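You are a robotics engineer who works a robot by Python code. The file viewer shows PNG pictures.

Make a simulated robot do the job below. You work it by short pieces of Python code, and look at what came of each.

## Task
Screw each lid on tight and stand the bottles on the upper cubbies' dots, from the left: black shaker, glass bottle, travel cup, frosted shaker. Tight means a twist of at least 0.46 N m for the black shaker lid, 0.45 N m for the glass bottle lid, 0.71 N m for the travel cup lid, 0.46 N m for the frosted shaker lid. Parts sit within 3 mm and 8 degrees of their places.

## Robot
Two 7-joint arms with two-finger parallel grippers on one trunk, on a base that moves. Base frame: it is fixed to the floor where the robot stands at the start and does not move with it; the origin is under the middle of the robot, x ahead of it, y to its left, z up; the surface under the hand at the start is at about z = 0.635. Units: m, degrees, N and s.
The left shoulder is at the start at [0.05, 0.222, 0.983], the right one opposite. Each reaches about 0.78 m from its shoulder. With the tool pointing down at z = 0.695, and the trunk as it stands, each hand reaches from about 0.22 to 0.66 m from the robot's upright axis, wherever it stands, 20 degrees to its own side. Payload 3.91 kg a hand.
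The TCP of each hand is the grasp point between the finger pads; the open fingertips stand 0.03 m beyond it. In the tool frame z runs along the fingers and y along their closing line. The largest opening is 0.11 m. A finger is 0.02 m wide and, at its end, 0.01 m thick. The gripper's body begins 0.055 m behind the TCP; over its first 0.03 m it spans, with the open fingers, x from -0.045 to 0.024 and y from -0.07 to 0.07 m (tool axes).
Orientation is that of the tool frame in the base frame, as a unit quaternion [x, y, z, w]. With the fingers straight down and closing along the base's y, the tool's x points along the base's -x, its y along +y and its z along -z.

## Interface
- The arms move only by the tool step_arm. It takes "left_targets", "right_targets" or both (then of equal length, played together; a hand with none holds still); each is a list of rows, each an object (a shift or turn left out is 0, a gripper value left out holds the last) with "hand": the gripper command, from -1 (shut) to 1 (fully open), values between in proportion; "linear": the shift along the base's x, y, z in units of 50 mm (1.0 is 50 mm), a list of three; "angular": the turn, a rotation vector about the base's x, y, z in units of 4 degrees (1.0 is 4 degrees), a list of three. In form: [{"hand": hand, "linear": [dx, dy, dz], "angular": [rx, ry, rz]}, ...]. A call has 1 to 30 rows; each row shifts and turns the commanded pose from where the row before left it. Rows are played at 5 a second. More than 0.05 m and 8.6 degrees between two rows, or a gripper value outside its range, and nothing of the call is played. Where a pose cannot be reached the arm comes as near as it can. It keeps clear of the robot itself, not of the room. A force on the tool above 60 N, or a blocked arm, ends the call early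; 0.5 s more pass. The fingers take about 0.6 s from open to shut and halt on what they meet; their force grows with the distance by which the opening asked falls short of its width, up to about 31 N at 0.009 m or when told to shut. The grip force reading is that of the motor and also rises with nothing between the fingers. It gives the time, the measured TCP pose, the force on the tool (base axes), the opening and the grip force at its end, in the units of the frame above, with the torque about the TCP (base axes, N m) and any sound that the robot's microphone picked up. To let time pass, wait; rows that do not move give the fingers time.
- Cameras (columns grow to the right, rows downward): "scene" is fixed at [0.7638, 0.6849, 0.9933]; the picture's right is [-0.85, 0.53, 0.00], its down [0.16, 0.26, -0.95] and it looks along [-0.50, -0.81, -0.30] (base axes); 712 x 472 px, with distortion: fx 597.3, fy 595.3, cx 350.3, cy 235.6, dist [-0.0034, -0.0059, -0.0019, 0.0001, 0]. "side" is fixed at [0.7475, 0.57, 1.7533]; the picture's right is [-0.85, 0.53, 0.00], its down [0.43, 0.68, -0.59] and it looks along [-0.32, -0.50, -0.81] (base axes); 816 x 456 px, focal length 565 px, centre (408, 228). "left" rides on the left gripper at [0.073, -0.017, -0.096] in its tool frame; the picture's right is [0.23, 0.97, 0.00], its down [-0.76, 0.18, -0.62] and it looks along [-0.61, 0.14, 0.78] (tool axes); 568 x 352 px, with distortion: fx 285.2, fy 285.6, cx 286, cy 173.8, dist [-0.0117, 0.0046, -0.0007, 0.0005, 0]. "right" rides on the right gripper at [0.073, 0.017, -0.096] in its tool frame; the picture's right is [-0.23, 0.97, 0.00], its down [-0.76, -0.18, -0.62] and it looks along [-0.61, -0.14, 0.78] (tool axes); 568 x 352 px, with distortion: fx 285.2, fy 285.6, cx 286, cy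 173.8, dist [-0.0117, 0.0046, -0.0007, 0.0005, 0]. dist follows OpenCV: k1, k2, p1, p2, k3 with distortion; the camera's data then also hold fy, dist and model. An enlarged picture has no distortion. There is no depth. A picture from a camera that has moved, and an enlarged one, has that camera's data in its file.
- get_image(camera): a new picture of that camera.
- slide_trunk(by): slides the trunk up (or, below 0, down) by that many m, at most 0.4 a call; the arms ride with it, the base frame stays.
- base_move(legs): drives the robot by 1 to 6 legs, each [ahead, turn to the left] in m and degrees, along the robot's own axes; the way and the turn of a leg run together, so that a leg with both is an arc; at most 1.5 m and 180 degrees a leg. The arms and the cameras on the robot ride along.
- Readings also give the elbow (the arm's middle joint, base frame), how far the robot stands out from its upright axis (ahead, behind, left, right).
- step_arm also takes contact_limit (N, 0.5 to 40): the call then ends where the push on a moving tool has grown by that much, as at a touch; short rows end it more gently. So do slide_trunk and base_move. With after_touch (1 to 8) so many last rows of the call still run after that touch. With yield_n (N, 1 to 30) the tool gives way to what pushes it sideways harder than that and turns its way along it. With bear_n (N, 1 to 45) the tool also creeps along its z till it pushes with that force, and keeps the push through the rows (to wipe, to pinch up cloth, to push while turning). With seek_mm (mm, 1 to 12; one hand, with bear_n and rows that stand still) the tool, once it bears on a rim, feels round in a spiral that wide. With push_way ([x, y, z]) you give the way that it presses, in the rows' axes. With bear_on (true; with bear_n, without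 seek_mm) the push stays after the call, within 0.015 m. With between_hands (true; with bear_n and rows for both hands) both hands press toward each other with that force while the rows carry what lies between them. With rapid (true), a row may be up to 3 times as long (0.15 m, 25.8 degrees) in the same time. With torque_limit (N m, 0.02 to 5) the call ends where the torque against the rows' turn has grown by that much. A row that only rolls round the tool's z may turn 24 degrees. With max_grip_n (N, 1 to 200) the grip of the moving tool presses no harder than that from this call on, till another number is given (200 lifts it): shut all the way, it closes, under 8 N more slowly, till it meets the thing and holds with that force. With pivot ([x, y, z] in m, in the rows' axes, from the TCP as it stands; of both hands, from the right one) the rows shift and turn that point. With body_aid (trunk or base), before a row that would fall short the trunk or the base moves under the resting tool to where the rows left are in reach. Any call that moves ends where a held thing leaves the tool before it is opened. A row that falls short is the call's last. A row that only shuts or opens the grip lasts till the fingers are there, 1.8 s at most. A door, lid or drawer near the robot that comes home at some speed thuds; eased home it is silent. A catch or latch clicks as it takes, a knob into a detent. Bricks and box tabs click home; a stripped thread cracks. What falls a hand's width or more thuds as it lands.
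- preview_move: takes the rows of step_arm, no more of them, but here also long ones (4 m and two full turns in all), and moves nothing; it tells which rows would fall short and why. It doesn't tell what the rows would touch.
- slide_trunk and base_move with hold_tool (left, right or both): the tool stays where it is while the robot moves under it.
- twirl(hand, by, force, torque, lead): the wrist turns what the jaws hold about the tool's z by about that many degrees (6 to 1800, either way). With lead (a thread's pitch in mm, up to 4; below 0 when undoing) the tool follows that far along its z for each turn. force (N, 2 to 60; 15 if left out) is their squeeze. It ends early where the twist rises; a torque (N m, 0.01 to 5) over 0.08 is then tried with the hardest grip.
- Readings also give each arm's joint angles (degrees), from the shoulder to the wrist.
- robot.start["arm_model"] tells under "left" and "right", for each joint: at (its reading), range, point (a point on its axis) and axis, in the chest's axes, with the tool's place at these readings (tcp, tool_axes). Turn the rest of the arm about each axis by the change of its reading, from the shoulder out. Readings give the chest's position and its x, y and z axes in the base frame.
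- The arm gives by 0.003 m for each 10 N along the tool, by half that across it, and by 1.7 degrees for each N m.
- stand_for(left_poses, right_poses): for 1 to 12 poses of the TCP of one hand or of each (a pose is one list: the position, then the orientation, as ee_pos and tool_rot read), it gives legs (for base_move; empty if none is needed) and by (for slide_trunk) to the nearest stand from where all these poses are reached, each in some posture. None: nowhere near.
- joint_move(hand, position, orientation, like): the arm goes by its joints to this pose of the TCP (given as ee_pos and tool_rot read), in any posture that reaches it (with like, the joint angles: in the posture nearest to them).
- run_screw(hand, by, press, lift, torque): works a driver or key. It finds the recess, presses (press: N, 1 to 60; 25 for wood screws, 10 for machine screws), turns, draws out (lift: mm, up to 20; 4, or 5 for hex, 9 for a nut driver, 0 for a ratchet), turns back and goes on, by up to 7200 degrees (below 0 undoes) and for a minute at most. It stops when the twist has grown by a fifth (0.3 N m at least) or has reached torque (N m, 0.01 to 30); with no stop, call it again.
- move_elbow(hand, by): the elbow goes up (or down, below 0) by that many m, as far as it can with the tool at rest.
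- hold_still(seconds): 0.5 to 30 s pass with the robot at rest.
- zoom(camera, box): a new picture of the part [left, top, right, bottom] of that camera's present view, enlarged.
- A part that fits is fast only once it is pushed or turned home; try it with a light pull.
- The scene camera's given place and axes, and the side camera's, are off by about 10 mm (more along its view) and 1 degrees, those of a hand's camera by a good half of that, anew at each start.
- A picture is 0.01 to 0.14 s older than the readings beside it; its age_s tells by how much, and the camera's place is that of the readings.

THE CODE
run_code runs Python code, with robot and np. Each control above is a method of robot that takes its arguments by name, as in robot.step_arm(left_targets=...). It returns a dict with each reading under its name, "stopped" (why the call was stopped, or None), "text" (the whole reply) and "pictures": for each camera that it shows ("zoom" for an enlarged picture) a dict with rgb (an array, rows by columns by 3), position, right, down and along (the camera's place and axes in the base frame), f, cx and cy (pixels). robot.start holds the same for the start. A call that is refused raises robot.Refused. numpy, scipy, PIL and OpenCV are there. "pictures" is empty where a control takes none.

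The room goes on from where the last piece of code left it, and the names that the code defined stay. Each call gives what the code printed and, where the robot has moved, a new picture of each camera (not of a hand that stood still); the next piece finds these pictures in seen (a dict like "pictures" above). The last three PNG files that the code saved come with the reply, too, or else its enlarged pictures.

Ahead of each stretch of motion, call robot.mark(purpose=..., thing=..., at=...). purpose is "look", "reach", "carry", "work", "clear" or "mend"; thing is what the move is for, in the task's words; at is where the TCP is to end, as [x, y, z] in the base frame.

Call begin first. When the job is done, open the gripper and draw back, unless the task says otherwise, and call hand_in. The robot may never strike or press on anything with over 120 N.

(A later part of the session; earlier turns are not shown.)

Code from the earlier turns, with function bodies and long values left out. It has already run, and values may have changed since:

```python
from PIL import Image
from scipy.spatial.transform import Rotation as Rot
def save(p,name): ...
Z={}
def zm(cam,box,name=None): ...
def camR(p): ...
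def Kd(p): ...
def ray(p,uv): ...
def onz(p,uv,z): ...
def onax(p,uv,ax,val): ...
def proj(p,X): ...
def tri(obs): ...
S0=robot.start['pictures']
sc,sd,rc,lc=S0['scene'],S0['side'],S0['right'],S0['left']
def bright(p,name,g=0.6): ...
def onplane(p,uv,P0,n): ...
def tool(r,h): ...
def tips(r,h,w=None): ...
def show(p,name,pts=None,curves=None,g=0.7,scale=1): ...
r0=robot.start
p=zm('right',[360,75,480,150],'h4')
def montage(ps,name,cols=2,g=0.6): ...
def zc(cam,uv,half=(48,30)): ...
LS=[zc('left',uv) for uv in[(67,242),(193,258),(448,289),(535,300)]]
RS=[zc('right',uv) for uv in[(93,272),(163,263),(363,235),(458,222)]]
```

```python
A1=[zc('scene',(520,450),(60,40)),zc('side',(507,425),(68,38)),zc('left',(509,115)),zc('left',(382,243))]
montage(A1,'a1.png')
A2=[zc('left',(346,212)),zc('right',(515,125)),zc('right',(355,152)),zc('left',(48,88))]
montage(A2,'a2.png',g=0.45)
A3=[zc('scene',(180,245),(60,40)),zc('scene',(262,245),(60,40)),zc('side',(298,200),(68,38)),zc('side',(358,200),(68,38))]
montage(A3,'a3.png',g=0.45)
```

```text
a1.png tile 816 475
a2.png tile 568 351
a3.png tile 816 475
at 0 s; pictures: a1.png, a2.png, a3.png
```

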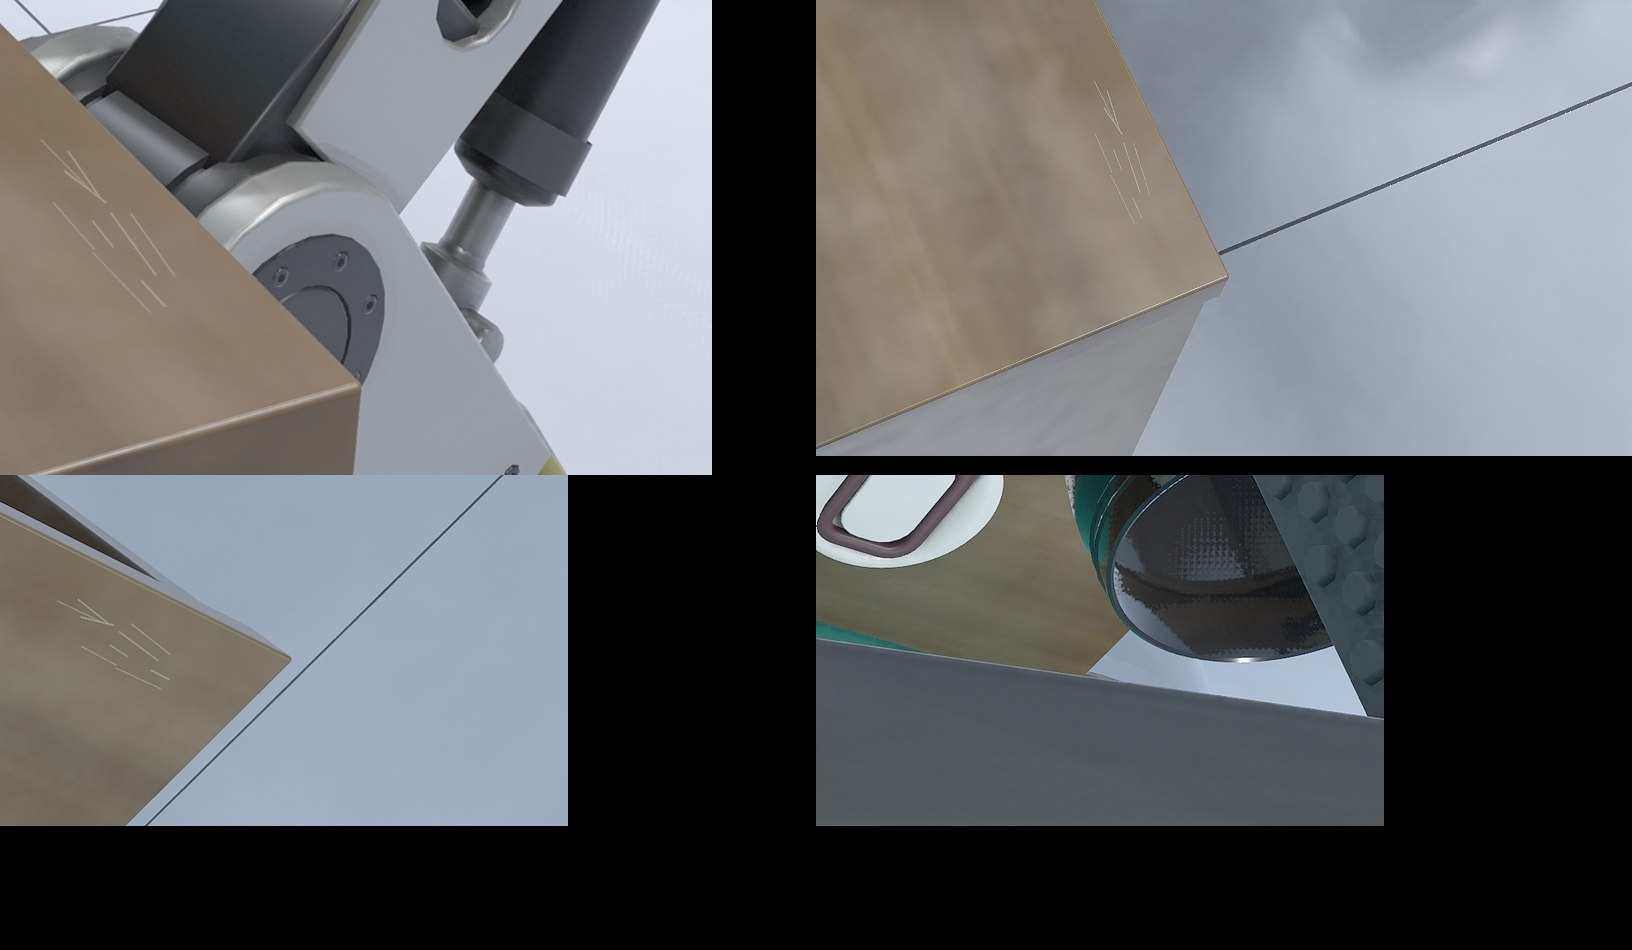

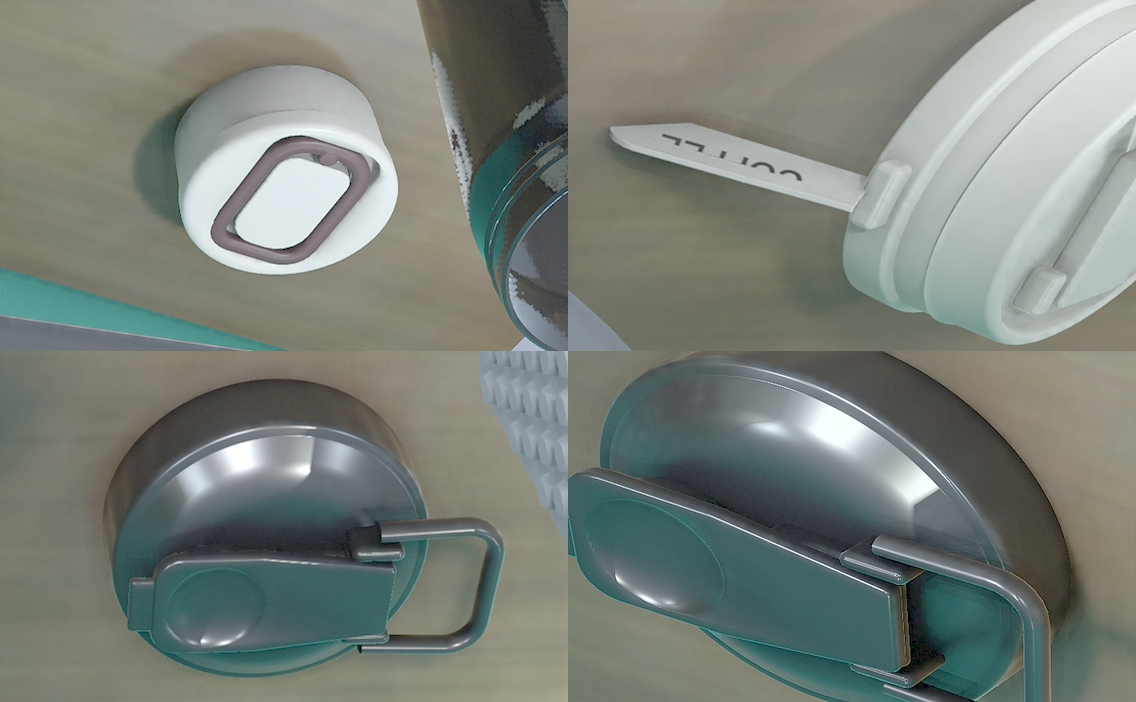

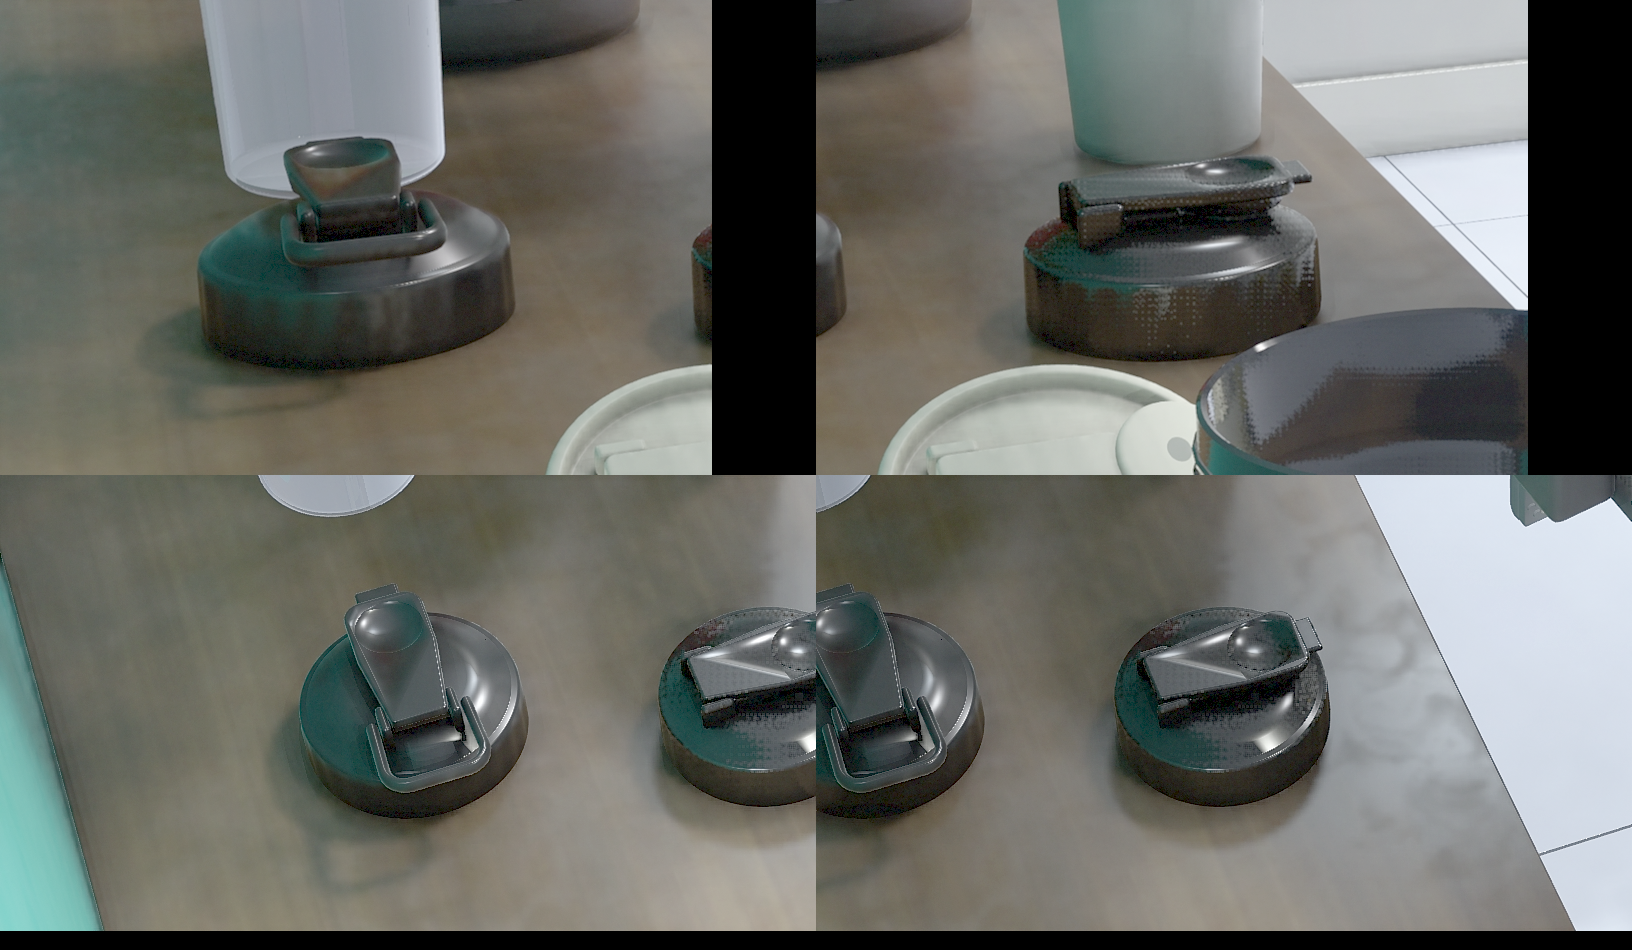

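```python
from scipy.optimize import least_squares
# nominal hand-eye
HE={}
for h,sg in(('left',-1),('right',1)):
    R=np.array([[-sg*0.2275,-0.7612,-0.6071],[0.9737,-sg*0.178,-sg*0.1416],[0,-0.6235,0.7818]])
    U,S,Vt=np.linalg.svd(R); HE[h]=(np.array([0.073,sg*0.017,-0.096]),U@Vt)
CAL={c:np.zeros(6) for c in('scene','side','left','right')}
def tag(p,cam,r):
    p['cam']=cam; p['tools']={h:tool(r,h) for h in('left','right')}; p['w']={h:r[h+'_gripper_width'] for h in('left','right')}
    if 'pos0' not in p: p['pos0']=np.array(p['position'],float); p['R0']=camR(p)
    return p
USECAM=False
def pose(p,cal=None):
    c=p['cam']; d=(cal or CAL)[c]
    if c in HE and not USECAM:
        P,R=p['tools'][c]; o=P+R@HE[c][0]; Rc=R@HE[c][1]
    else: o,Rc=p['pos0'],p['R0']
    return o+Rc@d[:3],Rc@Rot.from_rotvec(d[3:]).as_matrix()
def fix(p):
    o,R=pose(p); p['position']=o; p['right'],p['down'],p['along']=R.T; return p
def projc(p,X,cal):
    o,R=pose(p,cal); Y=(np.atleast_2d(X)-o)@R; x=Y[:,:2]/Y[:,2:3]
    if 'dist' in p:
        k1,k2,p1,p2,k3=p['dist']; r2=(x**2).sum(1); a,b=x[:,0],x[:,1]; s=1+k1*r2+k2*r2*r2
        x=np.c_[a*s+2*p1*a*b+p2*(r2+2*a*a),b*s+p1*(r2+2*b*b)+2*p2*a*b]
    return x*[p['f'],p.get('fy',p['f'])]+[p['cx'],p['cy']]
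ALL=[]
def reg(p,cam,r): ALL.append(tag(p,cam,r)); return p
for c,p in S0.items(): reg(p,c,r0)
for k,p in Z.items():
    cam={'z':'scene','s':'side','r':'right','l':'left'}.get(k[0]) or {'c1':'scene','c2':'side','c3':'side','h1':'left','h2':'left','h3':'right','h4':'right'}[k]
    reg(p,cam,r0)
for L,cs in((LS,['left']*4),(RS,['right']*4),(A1,['scene','side','left','left']),(A2,['left','right','right','left']),(A3,['scene','scene','side','side'])):
    for p,c in zip(L,cs): reg(p,c,r0)
WP={ # world points
'corner':[(A1[0],(360,384)),(A1[1],(412,276)),(A1[2],(292,184))],
'T_sa':[(A1[0],(102,198)),(A1[1],(305,133)),(A1[2],(113,150))],
'T_sb':[(A1[0],(41,141)),(A1[1],(278,81)),(A1[2],(58,126))],
'T_sc':[(A1[0],(175,276)),(A1[1],(333,193)),(A1[2],(169,179))],
'T_sd':[(A1[0],(150,312)),(A1[1],(317,222)),(A1[2],(161,214))],
'knob':[(Z['z3'],(451,173)),(Z['s3'],(282,292)),(A2[0],(329,159))],
'btn':[(Z['z2'],(283,144)),(Z['s2'],(322,159)),(Z['l1'],(343,173)),(A3[1],(364,449))],
'tag':[(Z['s2'],(219,69)),(Z['h1'],(413,153)),(A2[1],(43,128))],
'Btab1':[(A2[2],(131,229)),(A3[2],(397,111)),(A3[0],(362,138))],
'Btab2':[(A2[2],(129,278)),(A3[2],(356,120)),(A3[0],(306,142))],
'Bf1':[(A2[2],(395,216)),(A2[3],(334,236)),(A3[2],(446,234))],
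'Bf2':[(A2[2],(388,279)),(A2[3],(334,317)),(A3[2],(394,247))],
'Atab1':[(A3[1],(481,160)),(A3[3],(493,143)),(Z['r3'],(96,152))],
'Atab2':[(A3[1],(495,178)),(A3[3],(506,170)),(Z['r3'],(139,153))],
'leaf':[(Z['c3'],(392,277)),(Z['h3'],(466,60)),(Z['c1'],(165,466))],
'rimT':[(Z['z1'],(436,93)),(Z['s1'],(455,76)),(rc,(259.5,90))],
}
# tool points: (pic,hand,fn(g,w)->xyz,uv,sigma)
G0=dict(sx=0.0245,sy1=0.02,sy2=0.04,sz=-0.063,fx=0.01,fz=0.03,fy=0.0,bx=0.006,by=0.018,bz=-0.048)
GS=dict(sx=0.001,sy1=1,sy2=1,sz=0.01,fx=0.0005,fz=0.0005,fy=0.0004,bx=1,by=1,bz=1)
scr=lambda i,sx=1:(lambda g,w:[sx*g['sx'],[-g['sy2'],-g['sy1'],g['sy1'],g['sy2']][i],g['sz']])
tip=lambda sx,sy:(lambda g,w:[sx*g['fx'],sy*(w/2+g['fy']),g['fz']])
fb=lambda sx,sy=1:(lambda g,w:[sx*g['bx'],sy*(w/2+g['by']),g['bz']])
TP=[]
for i,uv in enumerate([(287.5,169.5),(288.5,170.5),(288,175),(377,173)]): TP.append((LS[i],'left',scr(i),uv,1.5))
for i,uv in enumerate([(281,178),(284,175),(284,178),(289.5,175)]): TP.append((RS[i],'right',scr(i),uv,1.5))
TP+=[(Z['h1'],'left',tip(1,-1),(358,93),3),(Z['h1'],'left',tip(-1,-1),(361,270),3),(Z['h2'],'left',tip(1,1),(202,77),3),(Z['h2'],'left',tip(-1,1),(126,217),3),
(Z['h3'],'right',tip(1,-1),(345,58),3),(Z['h3'],'right',tip(-1,-1),(413,187),3),(Z['h4'],'right',tip(1,1),(135,94),3),(Z['h4'],'right',tip(-1,1),(136,255),3),
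(Z['c1'],'left',tip(1,-1),(430,344),2.5),(Z['c1'],'left',tip(-1,-1),(376,347),2.5),(Z['c1'],'left',tip(-1,1),(571,371),2.5),
(Z['c1'],'right',tip(1,-1),(108,308),2.5),(Z['c1'],'right',tip(-1,-1),(68,310),2.5),(Z['c1'],'right',tip(-1,1),(175,324),2.5),
(Z['c1'],'left',fb(-1),(615,78),2),(Z['c1'],'left',fb(1),(649,77),2),(Z['c1'],'right',fb(-1),(193,124),2),(Z['c1'],'right',fb(1),(219,124),2),
(Z['c2'],'left',fb(-1),(349,294),2),(Z['c2'],'left',fb(1),(372,282),2),(Z['c3'],'right',fb(-1),(452,276),2),(Z['c3'],'right',fb(1),(478,265),2),
(Z['c3'],'right',tip(1,-1),(340,254),3),(Z['c3'],'right',tip(-1,-1),(299,270),3),
]
G=dict(G0); WX={}
def bundle(verbose=True,sigw=1.5):
    global G
    names=list(WP); cams=list(CAL); gk=list(G0)
    for p in ALL: fix(p)
    x0=np.r_[np.concatenate([CAL[c] for c in cams]),[G[k] for k in gk],np.concatenate([tri(WP[n])[0] for n in names])]
    def un(x):
        cal={c:x[6*i:6*i+6] for i,c in enumerate(cams)}; g=dict(zip(gk,x[24:24+len(gk)])); X=x[24+len(gk):].reshape(-1,3); return cal,g,X
    def res(x,lab=False):
        cal,g,X=un(x); r=[];L=[]
        for c in cams:
            st,sr=((0.008,0.015) if c in('scene','side') else (0.005,0.009))
            r+=list(cal[c][:3]/st)+list(cal[c][3:]/sr)
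        r+=[(g[k]-G0[k])/GS[k] for k in gk]
        for n,Xn in zip(names,X):
            for p,uv in WP[n]:
                e=projc(p,Xn,cal)[0]-uv; sg=sigw if p['f']>700 else 0.6
                if p['cam'] in HE: sg=np.hypot(sg,p['f']*0.0005/np.linalg.norm(Xn-p['pos0']))
                r+=list(e/sg); L.append((n,p['cam'],e))
            if n.startswith('T_') or n=='corner': r.append((Xn[2]-0.635)/0.003)
        for p,h,fn,uv,sg in TP:
            P,R=p['tools'][h]; e=projc(p,P+R@np.array(fn(g,p['w'][h])),cal)[0]-uv; r+=list(e/sg); L.append(('tool '+h,p['cam'],e))
        return L if lab else np.array(r)
    s=least_squares(res,x0,loss='soft_l1',x_scale=0.001)
    cal,G,X=un(s.x); CAL.update(cal); WX.update(dict(zip(names,X)))
    for p in ALL: fix(p)
    C=np.linalg.inv(s.jac.T@s.jac); sd_=np.sqrt(np.diag(C))
    for i,c in enumerate(cams): print(c,'t mm',cal[c][:3]*1e3,'r deg',np.degrees(cal[c][3:]),'sd',np.round(sd_[6*i:6*i+3]*1e3,1),np.round(np.degrees(sd_[6*i+3:6*i+6]),2))
    print({k:round(v,4) for k,v in G.items()},'cost',s.cost)
    if verbose:
        for n,c,e in res(s.x,True):
            if np.abs(e).max()>(2 if verbose==1 else verbose): print('  ',n,c,np.round(e,1))
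bundle()
for k,v in WX.items(): print(k,v)
```

```text
scene t mm [  0.8986   2.9253 -17.5086] r deg [ 0.0433 -0.3635  0.1418] sd [1.3 1.8 2.9] [0.12 0.1  0.23]
side t mm [  3.3921 -11.9486   6.3077] r deg [-0.6082 -0.0733 -0.2677] sd [3.9 3.3 3. ] [0.17 0.2  0.15]
left t mm [-2.7172  1.7062  2.5461] r deg [ 0.3176 -0.0004  0.5576] sd [0.2 0.8 0.7] [0.28 0.08 0.06]
right t mm [  1.6432   1.691  -12.4243] r deg [-0.257  -0.1973 -0.3258] sd [0.3 0.8 0.8] [0.26 0.11 0.06]
{'sx': np.float64(0.0241), 'sy1': np.float64(0.0253), 'sy2': np.float64(0.0462), 'sz': np.float64(-0.0645), 'fx': np.float64(0.0099), 'fz': np.float64(0.03), 'fy': np.float64(0.001), 'bx': np.float64(0.0054), 'by': np.float64(0.0162), 'bz': np.float64(-0.049)} cost 163.69534561527985
   btn scene [-2.2  1.3]
   tag left [ 0.4 -6.2]
   tag right [0.1 4.7]
   Bf1 left [-1.4  2.3]
   Atab2 side [0.1 3.2]
   leaf right [   0.1 -143.2]
   leaf scene [ -12.  -146.7]
   rimT scene [2. 1.]
   rimT right [-0.2  3.6]
   tool left left [-2.1  1.9]
   tool right right [-0.4 -2.8]
   tool left side [ 5.6 -1.8]
corner [0.3982 0.3883 0.6348]
T_sa [0.4    0.3322 0.6358]
T_sb [0.3969 0.3135 0.6351]
T_sc [0.4039 0.3534 0.6351]
T_sd [0.414  0.3582 0.6352]
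knob [0.6232 0.1973 0.6673]
btn [ 0.4754 -0.0135  0.6902]
tag [ 0.4833 -0.1229  0.6392]
Btab1 [ 0.4875 -0.3621  0.6784]
Btab2 [ 0.5041 -0.3653  0.6791]
Bf1 [ 0.4988 -0.2909  0.6786]
Bf2 [ 0.5196 -0.2944  0.6808]
Atab1 [ 0.334  -0.249   0.6754]
Atab2 [ 0.3378 -0.2313  0.6755]
leaf [ 0.2606 -0.4225  0.9128]
rimT [ 0.3053 -0.417   0.7963]
at 0 s; pictures: none, as the robot has not moved
```

```python
WP['leaf']=WP['leaf'][:2]; WP.pop('rimT'); WP.pop('tag')
bundle()
CUR=r0
def zw(cam,X,half=None,r=None):
    "zoom about a world point"
    base=reg(dict(robot.get_image(camera=cam)['pictures'][cam]),cam,CUR); fix(base)
    uv=proj(base,X); half=half or {'scene':(60,40),'side':(68,38)}.get(cam,(48,30))
    p=zc(cam,uv,half); reg(p,cam,CUR); return fix(p)
rim0={'black':(0.527,0.225,0.7945),'glass':(0.417,0.1225,0.783),'travel':(0.305,-0.417,0.797),'frost':(0.46,-0.48,0.762)}
RZ={k:[zw('scene',X),zw('side',X)] for k,X in rim0.items()}
montage(RZ['black']+RZ['glass'],'m1.png');montage(RZ['travel']+RZ['frost'],'m2.png')
```

```text
scene t mm [  0.6799   2.5668 -17.1941] r deg [ 0.022  -0.3478  0.1211] sd [1.3 1.8 3. ] [0.12 0.09 0.22]
side t mm [  1.8452 -11.0739   6.002 ] r deg [-0.5551 -0.0066 -0.3116] sd [3.8 3.3 3.1] [0.17 0.2  0.15]
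left t mm [-2.7508  1.7047  2.5086] r deg [0.3175 0.0009 0.5565] sd [0.2 0.8 0.7] [0.28 0.08 0.06]
right t mm [  1.7108   1.7584 -12.4975] r deg [-0.2015 -0.2254 -0.3374] sd [0.3 0.8 0.8] [0.26 0.11 0.06]
{'sx': np.float64(0.024), 'sy1': np.float64(0.0254), 'sy2': np.float64(0.0463), 'sz': np.float64(-0.0644), 'fx': np.float64(0.0099), 'fz': np.float64(0.0301), 'fy': np.float64(0.0011), 'bx': np.float64(0.0054), 'by': np.float64(0.0157), 'bz': np.float64(-0.0489)} cost 46.71940243901035
   btn scene [-2.2  1.3]
   Atab2 side [0.3 3.9]
   leaf side [-33.2  -2. ]
   leaf right [  4.3 -17.5]
   tool right right [-0.2 -2.2]
   tool left side [ 6.3 -2.3]
   tool right side [2.3 0.4]
m1.png tile 816 475
m2.png tile 816 475
at 0 s; pictures: m1.png, m2.png
```

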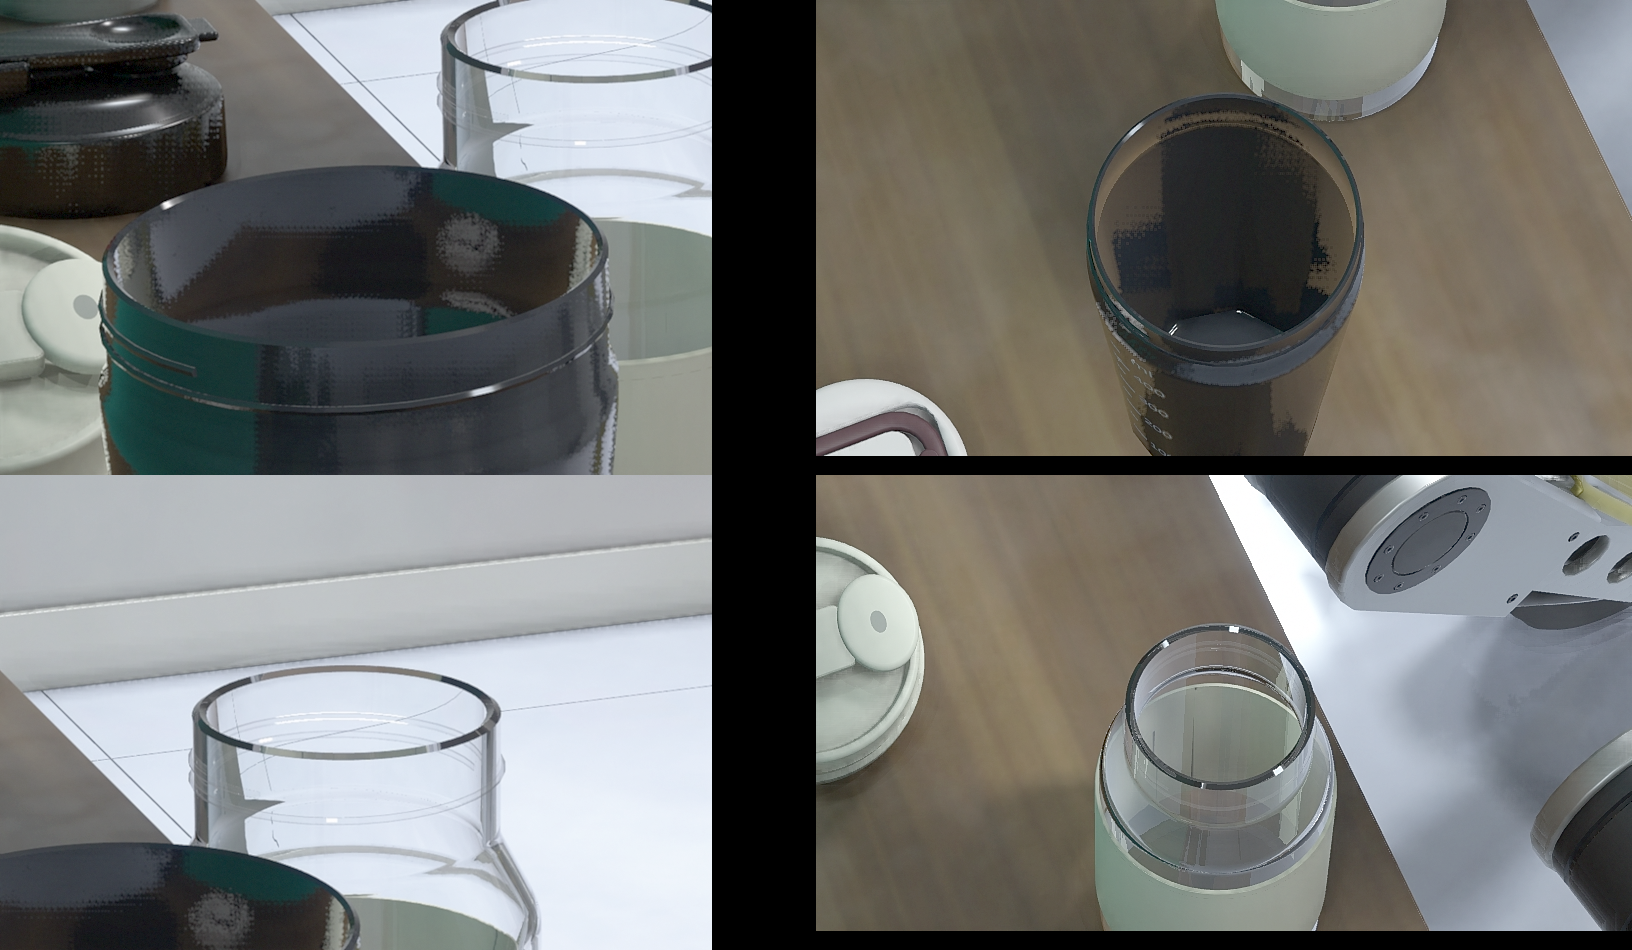

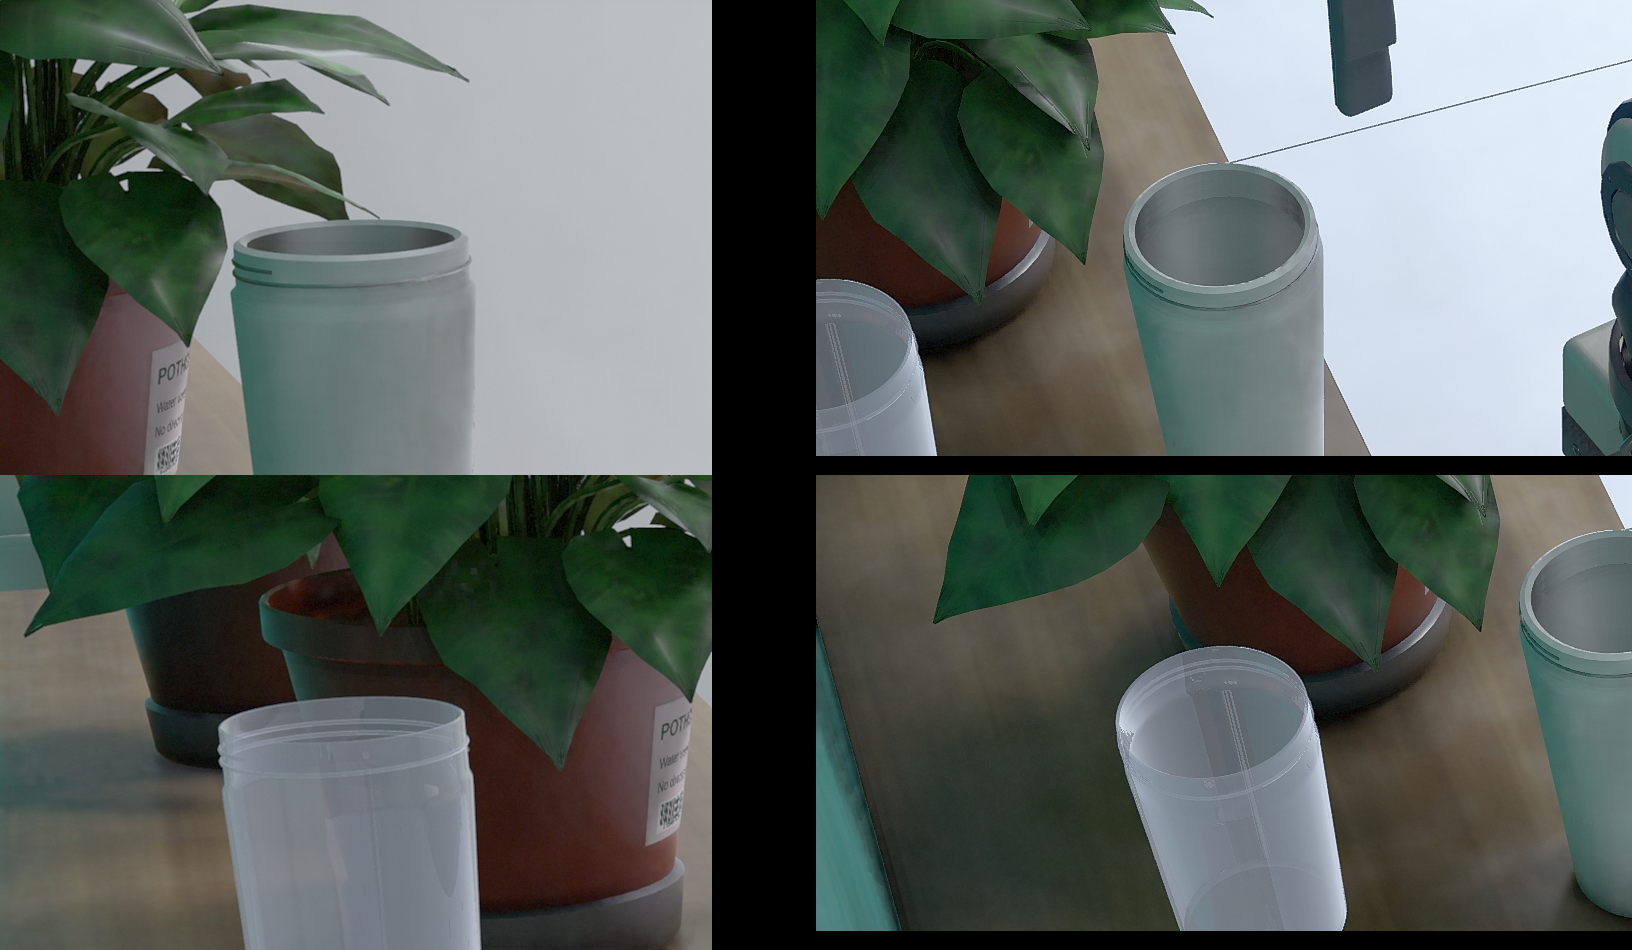

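```python
def circ(c,r,n=(0,0,1),N=180):
    n=np.array(n,float);n/=np.linalg.norm(n);a=np.cross(n,[0,1,0.001]);a/=np.linalg.norm(a);b=np.cross(n,a)
    t=np.linspace(0,2*np.pi,N,endpoint=False)[:,None]
    return np.array(c)+r*(np.cos(t)*a+np.sin(t)*b)
def cres(p,C,o,cal=None):
    uv=projc(p,C,cal or CAL); r=[]
    for k,v in o.items():
        if k=='L': r.append(uv[:,0].min()-v)
        elif k=='R': r.append(uv[:,0].max()-v)
        elif k=='T': r.append(uv[:,1].min()-v)
        elif k=='B': r.append(uv[:,1].max()-v)
        else:
            for q in v:
                d=np.linalg.norm(uv-q,axis=1);i=d.argmin();t=uv[(i+1)%len(uv)]-uv[i-1];t/=np.linalg.norm(t)
                r.append(t[0]*(uv[i,1]-q[1])-t[1]*(uv[i,0]-q[0]))
    return r
def fitc(obs,c0,r0_,z=None,rad=None,tilt=False,n0=(0,0,1),pr=True):
    def un(x): return [x[0],x[1],x[2] if z is None else z],(x[3] if rad is None else rad),((x[4],x[5],1) if tilt else n0)
    def f(x):
        c,r,n=un(x);C=circ(c,r,n,360)
        return np.concatenate([cres(p,C,o) for p,o in obs]+[1e-3*(x-x0)])
    x0=np.r_[c0,r0_,0,0]
    s=least_squares(f,x0,x_scale=0.001,diff_step=None);c,r,n=un(s.x)
    if pr: print('c',np.array(c),'dia %.4f'%(2*r),'n',np.array(n) if tilt else '','res',np.round(s.fun[:-6],1))
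    return np.array(c),r,np.array(n)/np.linalg.norm(n)
WP.pop('leaf'); TP=[t for t in TP if t[3]!=(349,294)]; bundle()
RO={'black':[dict(L=103,R=609,T=166,B=348),dict(L=273,R=546,T=93,B=348)],
'glass':[dict(L=193,R=501,T=190,B=284),dict(L=310,R=499,T=149,B=315)],
'travel':[dict(L=234,R=468,T=219,B=256),dict(L=309,R=499,T=162,B=294)],
'frost':[dict(L=219,R=465,T=221,B=266),dict(L=302,R=492,T=170,B=303)]}
RIM={}
for k in RO:
    print(k,end=' '); RIM[k]=fitc(list(zip(RZ[k],RO[k])),rim0[k],0.04)
print('B bottom',end=' ');Bb=fitc([(A3[0],dict(L=202,R=515,B=368)),(A3[2],dict(R=528,B=343)),(A2[2],dict(T=28,L=103))],(0.5,-0.32,0.635),0.045)
print('B top',end=' ');Bt=fitc([(A3[0],dict(L=197,R=511,B=293)),(A3[2],dict(L=300,T=138)),(A2[2],dict(R=429,B=327,L=112))],(0.5,-0.32,0.655),0.045)
print('A bottom',end=' ');Ab=fitc([(A3[1],dict(L=210,R=506,B=360)),(A3[3],dict(R=514,B=331)),(Z['r3'],dict(T=125))],(0.38,-0.25,0.635),0.045)
print('A top',end=' ');At=fitc([(A3[1],dict(L=207,R=503,B=283)),(A3[3],dict(L=298,T=132,B=297)),(Z['r3'],dict(R=178))],(0.38,-0.25,0.655),0.045)
print('W bottom',end=' ');Wb=fitc([(Z['z3'],dict(R=510,B=415)),(Z['s3'],dict(B=401)),(A2[0],dict(T=65,L=175))],(0.64,0.19,0.635),0.03)
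print('W top',end=' ');Wt=fitc([(Z['z3'],dict(L=174,R=507,T=113)),(Z['s3'],dict(L=160,R=310,T=238)),(A2[0],dict(R=398,B=275))],(0.64,0.19,0.67),0.03)
print('T top',end=' ');Tt=fitc([(Z['z2'],dict(L=175,T=116)),(Z['s2'],dict(L=194,T=100,B=256)),(Z['l1'],dict(L=214,R=413,T=134,B=298))],(0.49,-0.01,0.69),0.035,tilt=True)
```

```text
scene t mm [  0.8313   2.5669 -17.0748] r deg [ 0.0183 -0.3516  0.1264] sd [1.3 1.8 3. ] [0.12 0.1  0.23]
side t mm [  3.3834 -12.1953   6.6919] r deg [-0.614  -0.0679 -0.2759] sd [4.3 3.7 3.1] [0.18 0.22 0.15]
left t mm [-2.7292  1.7913  2.5844] r deg [0.3446 0.0036 0.5613] sd [0.3 0.8 0.7] [0.28 0.08 0.06]
right t mm [  1.6538   1.8467 -12.3937] r deg [-0.1791 -0.2052 -0.3501] sd [0.3 0.8 0.8] [0.26 0.12 0.06]
{'sx': np.float64(0.024), 'sy1': np.float64(0.0253), 'sy2': np.float64(0.0462), 'sz': np.float64(-0.0645), 'fx': np.float64(0.0099), 'fz': np.float64(0.0301), 'fy': np.float64(0.001), 'bx': np.float64(0.0054), 'by': np.float64(0.0161), 'bz': np.float64(-0.0488)} cost 20.873667839910105
   btn scene [-2.2  1.3]
   Atab2 side [0.2 3.4]
   tool left left [-2.1  1.4]
   tool right right [-0.3 -2.4]
   tool left side [ 5.5 -1.2]
black c [0.5249 0.2207 0.7901] dia 0.0819 n  res [ 1.2  0.   0.5 -0.5 -0.9 -1.4 -1.6  1.9]
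glass c [0.4197 0.1233 0.7837] dia 0.0617 n  res [ 0.4  0.3  0.8 -0.8 -0.8 -0.4 -0.3  0.4]
travel c [ 0.3063 -0.4163  0.7978] dia 0.0783 n  res [-0.2 -0.7 -0.7  0.7  0.1  1.1  0.4 -0.6]
frost c [ 0.4653 -0.4798  0.7614] dia 0.0786 n  res [ 1.  -1.  -1.   0.9 -0.7  0.7 -0.5  0.6]
B bottom c [ 0.5036 -0.3221  0.6349] dia 0.0919 n  res [ 0.1 -0.4 -0.1  0.5  0.2  0.  -0.1]
B top c [ 0.5031 -0.322   0.6576] dia 0.0911 n  res [ 0.5 -1.6  0.8 -0.3 -2.2  1.  -1.  -0. ]
A bottom c [ 0.377  -0.2483  0.6352] dia 0.0889 n  res [ 0.  -1.3 -0.2  1.   0.3 -0.8]
A top c [ 0.3768 -0.2483  0.6583] dia 0.0881 n  res [ 0.5 -1.7  1.8  0.7 -2.3 -0.6  1.8]
W bottom c [0.6467 0.1926 0.6357] dia 0.0698 n  res [-0.2 -0.3  0.6 -0.4  0.1]
W top c [0.6466 0.1924 0.6658] dia 0.0725 n  res [ 0.1  0.2 -0.3 -0.7 -2.   0.   1.2 -1.1]
T top c [ 0.5021 -0.0206  0.6856] dia 0.0825 n [0.0663 0.3798 1.    ] res [ 0.7 -0.2 -1.3  0.2 -0.4  0.4  0.2 -0.2 -0.2]
at 0 s; pictures: none, as the robot has not moved
```

```python
p1=reg(zm('scene',[380,0,712,472]),'scene',r0);fix(p1)
p2=reg(zm('side',[400,180,640,380]),'side',r0);fix(p2)
montage([p1,p2],'m1.png')
TL=[zw('scene',(0.5,-0.03,0.665)),zw('side',(0.5,-0.04,0.665)),zw('left',(0.5,-0.04,0.665),(64,40)),zw('right',(0.5,-0.04,0.665),(64,40))]
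montage(TL,'m2.png')
p3=reg(zm('scene',[230,0,420,110]),'scene',r0);fix(p3); show(p3,'m3.png',g=0.5)
```

```text
m1.png tile 816 475
m2.png tile 816 475
at 0 s; pictures: m1.png, m2.png, m3.png
```

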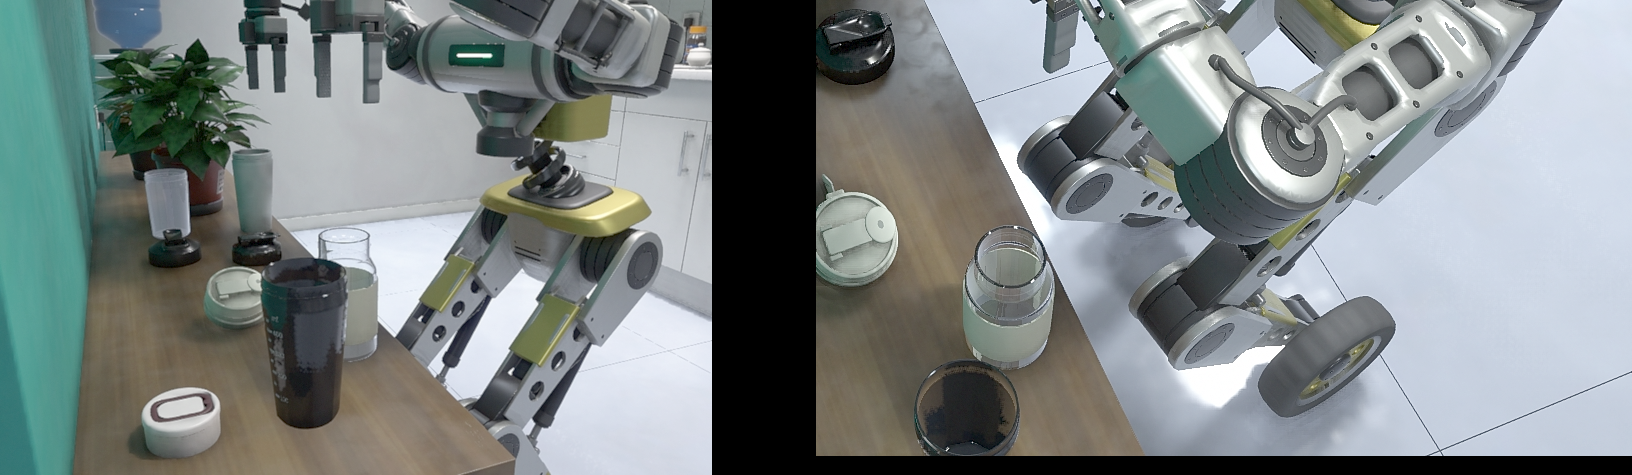

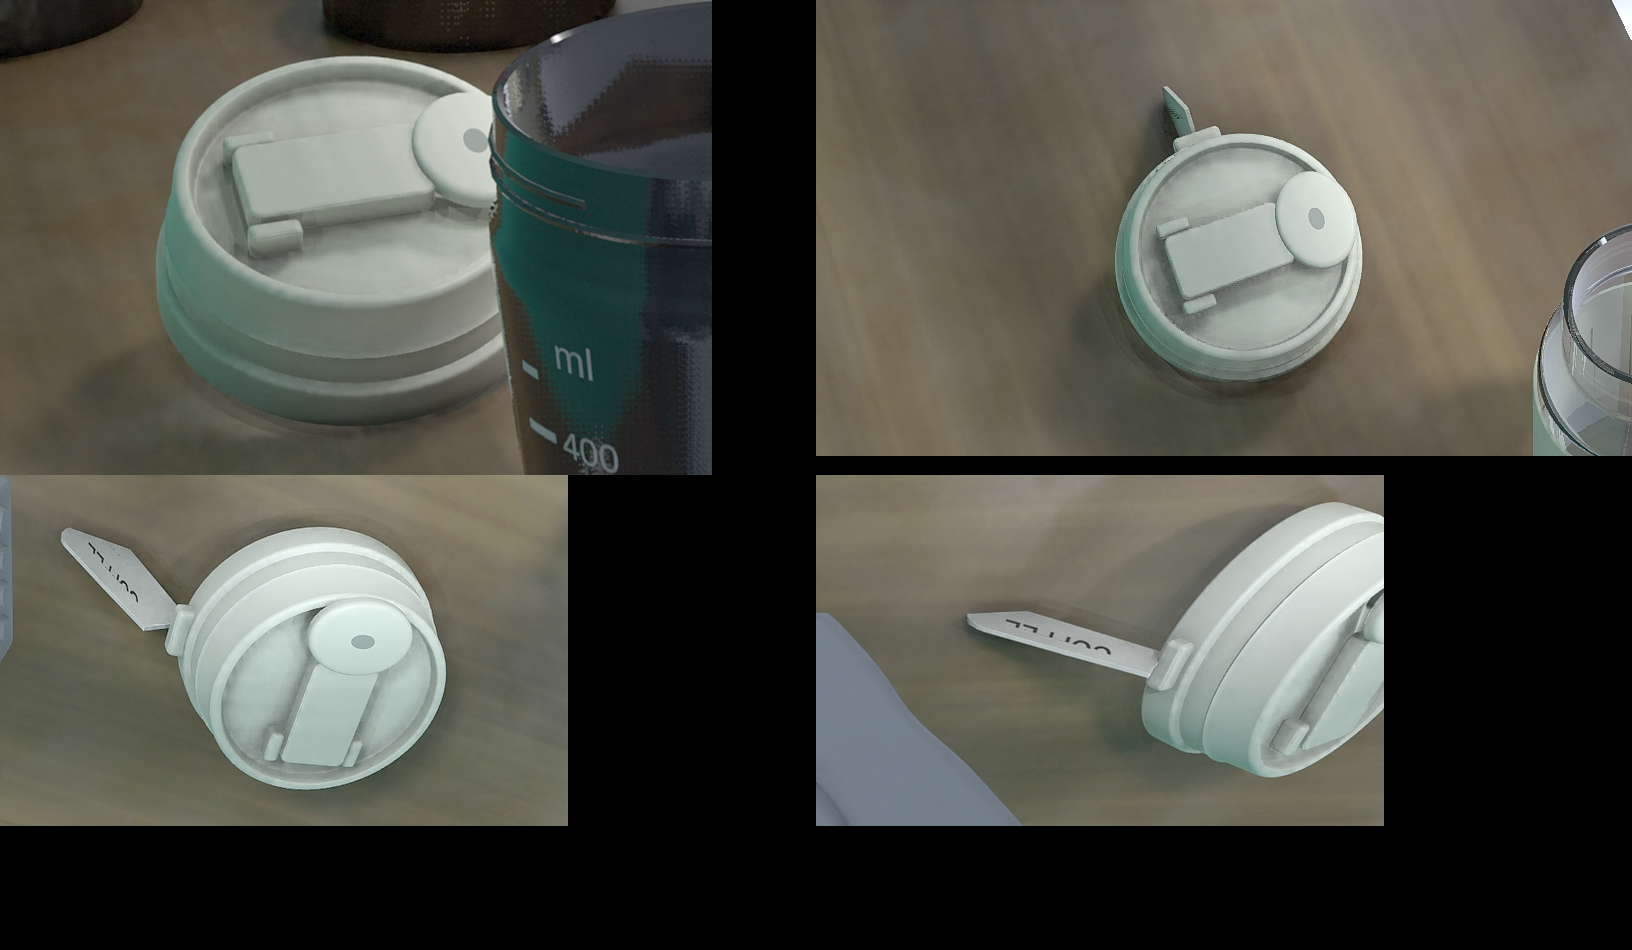

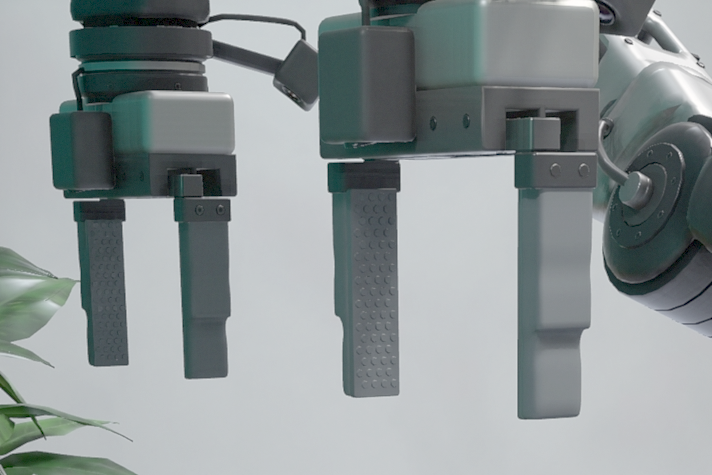

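```python
print('T top',end=' ');Tt=fitc([(TL[0],dict(L=173,T=56,B=311)),(TL[1],dict(L=310,T=133,B=359)),(TL[2],dict(L=210,R=446,T=118,B=315)),(TL[3],dict(B=302))],(0.5,-0.02,0.69),0.04,tilt=True)
print('T bot',end=' ');Tb=fitc([(TL[0],dict(B=426,L=157)),(TL[1],dict(B=381,L=300)),(TL[2],dict(T=52,L=177)),(TL[3],dict(T=27,L=326))],(0.5,-0.03,0.655),0.045,n0=Tt[2])
print('height',(Tt[0]-Tb[0])@Tt[2],np.cross(Tt[0]-Tb[0],Tt[2]))
tipS=tri([(TL[1],(348,89)),(TL[2],(64,56)),(TL[3],(153,144))]);print('strap tip',tipS)
rootS=tri([(TL[2],(172,151)),(TL[3],(335,197))]);print('strap root',rootS)
for X in(tipS[0],rootS[0]):
    d=X-Tb[0];print('axial',d@Tt[2],'radial',np.linalg.norm(np.cross(d,Tt[2])))
print('knee L',tri([(A1[0],(318,323)),(p2,(390,346))]), 'knee R',onz(p2,(278,194),0.24))
print('hip L',tri([(sc,(645,264)),(p2,(638,113))]))
print('wheel',onz(p2,(535,358),0.1))
print('chest light',tri([(sc,(480,55)),(sd,(524,117))]))
print('pelvis FL',onz(sc,(590,234),0.64),'FR',onz(sc,(487,200),0.64))
```

```text
T top c [ 0.5023 -0.0208  0.6841] dia 0.0831 n [0.0705 0.4227 1.    ] res [-1.1 -0.4 -1.1  1.4  0.5  2.1  0.5 -0.9 -0.7 -2.3  1.4]
T bot c [ 0.4997 -0.0337  0.6528] dia 0.0907 n  res [-0.7  0.2  0.8 -0.8 -1.5  1.   1.  -0.4]
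height 0.03394124334762394 [-0.0002 -0.0004  0.0002]
strap tip (array([ 0.4838, -0.1226,  0.639 ]), array([0.0007, 0.0003, 0.0007]))
strap root (array([ 0.4947, -0.0778,  0.673 ]), array([0.001, 0.001]))
axial -0.04824598581031216 radial 0.07753294813620575
axial 0.0011288695372406662 radial 0.04878094349566125
knee L (array([0.1725, 0.1772, 0.4212]), array([0.0061, 0.0061])) knee R [ 0.0905 -0.142   0.24  ]
hip L (array([-0.1107,  0.1715,  0.6568]), array([0.0029, 0.0029]))
wheel [-0.1175  0.2007  0.1   ]
chest light (array([ 0.1078, -0.0099,  0.9836]), array([0.0034, 0.0034]))
pelvis FL [-0.2236 -0.0146  0.64  ] FR [-0.2481 -0.3282  0.64  ]
at 0 s; pictures: none, as the robot has not moved
```

```python
from scipy.spatial.transform import Slerp
from scipy.interpolate import PchipInterpolator
AM=robot.start['arm_model']
def fk(h,q,chest=None,full=False):
    m=AM[h];R=np.eye(3);t=np.zeros(3);pts=[]
    for i in range(7):
        a=np.array(m['axis'][i]);a/=np.linalg.norm(a);p=np.array(m['point'][i])
        pts.append(R@p+t)
        Ri=Rot.from_rotvec(a*np.radians(q[i]-m['at'][i])).as_matrix()
        t=R@(p-Ri@p)+t;R=R@Ri
    P=R@np.array(m['tcp'])+t;Rt=R@np.array(m['tool_axes']).T
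    c,Rc=chest if chest is not None else chestof(CUR)
    if full: return c+Rc@P,Rc@Rt,np.array(pts)@Rc.T+c
    return c+Rc@P,Rc@Rt
def chestof(r): return np.array(r['chest position']),np.array(r['chest axes']).T
def mkchest(x,y,hd,dz): return np.array([x,y,0.9845+dz]),Rot.from_euler('z',hd,degrees=True).as_matrix()
def ik(h,P,R,q0,chest=None,w=2e-4):
    rg=np.array(AM[h]['range']);q0=np.clip(q0,rg[:,0]+1.1,rg[:,1]-1.1)
    def f(q):
        p,r=fk(h,q,chest);return np.r_[(p-P)*10,Rot.from_matrix(r@R.T).as_rotvec()*2,(q-q0)*w*0.1]
    s=least_squares(f,q0,bounds=(rg[:,0]+1,rg[:,1]-1));p,r=fk(h,s.x,chest)
    return s.x,np.linalg.norm(p-P),np.degrees(Rot.from_matrix(r@R.T).magnitude())
def Rz(a): return Rot.from_euler('z',a,degrees=True).as_matrix()
def Rside(yaw,pitch=0):
    return Rz(yaw)@Rot.from_euler('y',pitch,degrees=True).as_matrix()@np.array([[0,0,1],[0,1,0],[1,0,0.]])@np.diag([1,1,1])@np.diag([1,-1,1])
def Rdown(yaw): return Rz(yaw)@np.diag([-1.,1,-1])
print(Rside(0),np.linalg.det(Rside(0)))
print(Rot.from_euler('y',-90,degrees=True).as_matrix()@Rdown(0))
```

```text
[[ 0.  0.  1.]
 [ 0. -1.  0.]
 [ 1.  0.  0.]] 1.0
[[-0.  0.  1.]
 [ 0.  1.  0.]
 [-1.  0. -0.]]
at 0 s; pictures: none, as the robot has not moved
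```

```python
def Q(r,h): return np.array(r[h+'_joint angles'])
def iks(h,P,R,chest=None,n=30,seed=0):
    rg=np.array(AM[h]['range']);rs=np.random.RandomState(seed);out=[]
    for i in range(n):
        q,e,a=ik(h,np.array(P),R,rs.uniform(rg[:,0],rg[:,1]),chest)
        if e<1e-3 and a<0.3: out.append(q)
    for q in sorted(out,key=lambda q:q[2]):
        pts=fk(h,q,chest,True)[2]; print(np.round(q),'elbow',np.round(pts[3],2))
    return out
def path(P0,R0,wps,vmax=0.04,wmax=7.5,ease=3,n=None):
    "smooth path through waypoints [(P,R)], returns list of (P,R)"
    Ps=[np.array(P0,float)]+[np.array(w[0],float) for w in wps];Rs=[R0]+[w[1] for w in wps]
    d=[max(np.linalg.norm(Ps[i+1]-Ps[i])/vmax,np.degrees(Rot.from_matrix(Rs[i+1]@Rs[i].T).magnitude())/wmax,1e-3)*(wps[i][2] if len(wps[i])>2 else 1) for i in range(len(wps))]
    s=np.r_[0,np.cumsum(d)]
    fP=PchipInterpolator(s,np.array(Ps)) if len(Ps)>2 else (lambda u:Ps[0]+np.outer(np.atleast_1d(u)/s[-1],Ps[1]-Ps[0]))
    fR=Slerp(s,Rot.from_matrix(Rs))
    N=n or int(np.ceil(s[-1]+ease-1+1e-6)) or 1
    k=np.arange(N)+0.5; e=min(ease,N/2)
    v=np.minimum(1,np.minimum(k+0.3,N-k+0.3)/max(e,1e-6)); u=np.minimum(np.cumsum(v)/v.sum()*s[-1],s[-1])
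    return list(zip(fP(u),fR(u).as_matrix()))
def rows(P0,R0,poses,hand=None):
    out=[];P,R=np.array(P0),R0
    for i,(p,r) in enumerate(poses):
        row={'linear':((p-P)/0.05).tolist(),'angular':(np.degrees(Rot.from_matrix(r@R.T).as_rotvec())/4).tolist()}
        hv=hand[i] if isinstance(hand,(list,np.ndarray)) else hand
        if hv is not None: row['hand']=float(hv)
        out.append(row);P,R=p,r
    return out
def lim(rw): return len(rw),round(max(np.linalg.norm(r['linear']) for r in rw)*0.05,4),round(max(np.linalg.norm(r['angular']) for r in rw)*4,2)
def track(h,poses,q=None,chest=None,every=4):
    q=Q(CUR,h) if q is None else q
    for i,(p,r) in enumerate(poses):
        q,e,a=ik(h,p,r,q,chest)
        if i%every==0 or i==len(poses)-1 or e>2e-3: print(i,np.round(p,3),np.round(q),'el',np.round(fk(h,q,chest,True)[2][3],2),'' if e<2e-3 and a<1 else 'FAIL %.3f %.1f'%(e,a))
    return q
cB=RIM['black'][0]
for yaw in(-35,):
    R=Rside(yaw);P=np.r_[cB[:2],0.735]-0.01*R[:,2]
    print('grasp',yaw);iks('left',P,R,n=16)
    print('work');iks('left',np.array([0.385,-0.06,0.735])-0.01*Rside(-45)[:,2],Rside(-45),n=16)
```

```text
grasp -35
[  60.   63. -102.   98.  -98.  -36.  -11.] elbow [0.18 0.48 0.91]
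[ 50.  64. -89.  98.  77.  31. 170.] elbow [0.17 0.48 0.89]
[  50.   64.  -88.   98. -103.  -31.  -10.] elbow [0.16 0.48 0.89]
[  32.   62.  -65.   98. -116.  -23.   -3.] elbow [0.14 0.48 0.86]
[  21.   58.  -49.   98. -133.  -17.    8.] elbow [0.12 0.47 0.83]
[  13.   53.  -36.   98.   19.   13. -149.] elbow [0.11 0.45 0.8 ]
[   7.   47.  -25.   98.  -19.   13. -117.] elbow [0.09 0.43 0.78]
[   6.   45.  -23.   98.  -28.   14. -109.] elbow [0.09 0.43 0.77]
[  3.  40. -16.  98. 132. -18.  87.] elbow [0.08 0.41 0.75]
[  2.  36. -12.  98. -58.  21. -85.] elbow [0.08 0.4  0.74]
[  3.   5.  16.  98. -96.  52. -74.] elbow [0.09 0.26 0.69]
[  21.  -22.   49.   98. -121.   84.  -85.] elbow [0.16 0.13 0.73]
[ 21. -22.  49.  98.  59. -84.  95.] elbow [0.16 0.13 0.73]
[  89.  -14.  143.   98.  163.  111. -147.] elbow [0.34 0.16 0.96]
[  91.  -12.  146.   98.  -21. -110.   29.] elbow [0.34 0.17 0.97]
work
[  78.   16. -135.  116.  -48.  -75.  -53.] elbow [0.33 0.29 0.91]
[  62.   27. -117.  116.  -55.  -60.  -66.] elbow [0.29 0.34 0.85]
[  54.   30. -107.  116.  123.   53.  108.] elbow [0.26 0.36 0.82]
[ 20.  30. -70. 116. -55. -28. -98.] elbow [0.15 0.35 0.74]
[  18.   29.  -68.  116.  -54.  -26. -100.] elbow [0.14 0.35 0.73]
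[ 15.  28. -65. 116. 128.  24.  76.] elbow [0.13 0.35 0.72]
[   4.   22.  -53.  116.  -34.  -16. -130.] elbow [0.08 0.32 0.7 ]
[  -0.   18.  -47.  116.  -17.  -13. -151.] elbow [0.06 0.3  0.7 ]
[  -7.   12.  -40.  116. -163.   13.  -12.] elbow [0.03 0.27 0.69]
[ -16.   -1.  -29.  116. -130.   23.  -57.] elbow [-0.01  0.21  0.69]
[ -24.  -22.  -15.  116. -122.   42.  -82.] elbow [-0.04  0.11  0.73]
[ -24.  -22.  -15.  116. -122.   42.  -82.] elbow [-0.04  0.11  0.73]
at 0 s; pictures: none, as the robot has not moved
```

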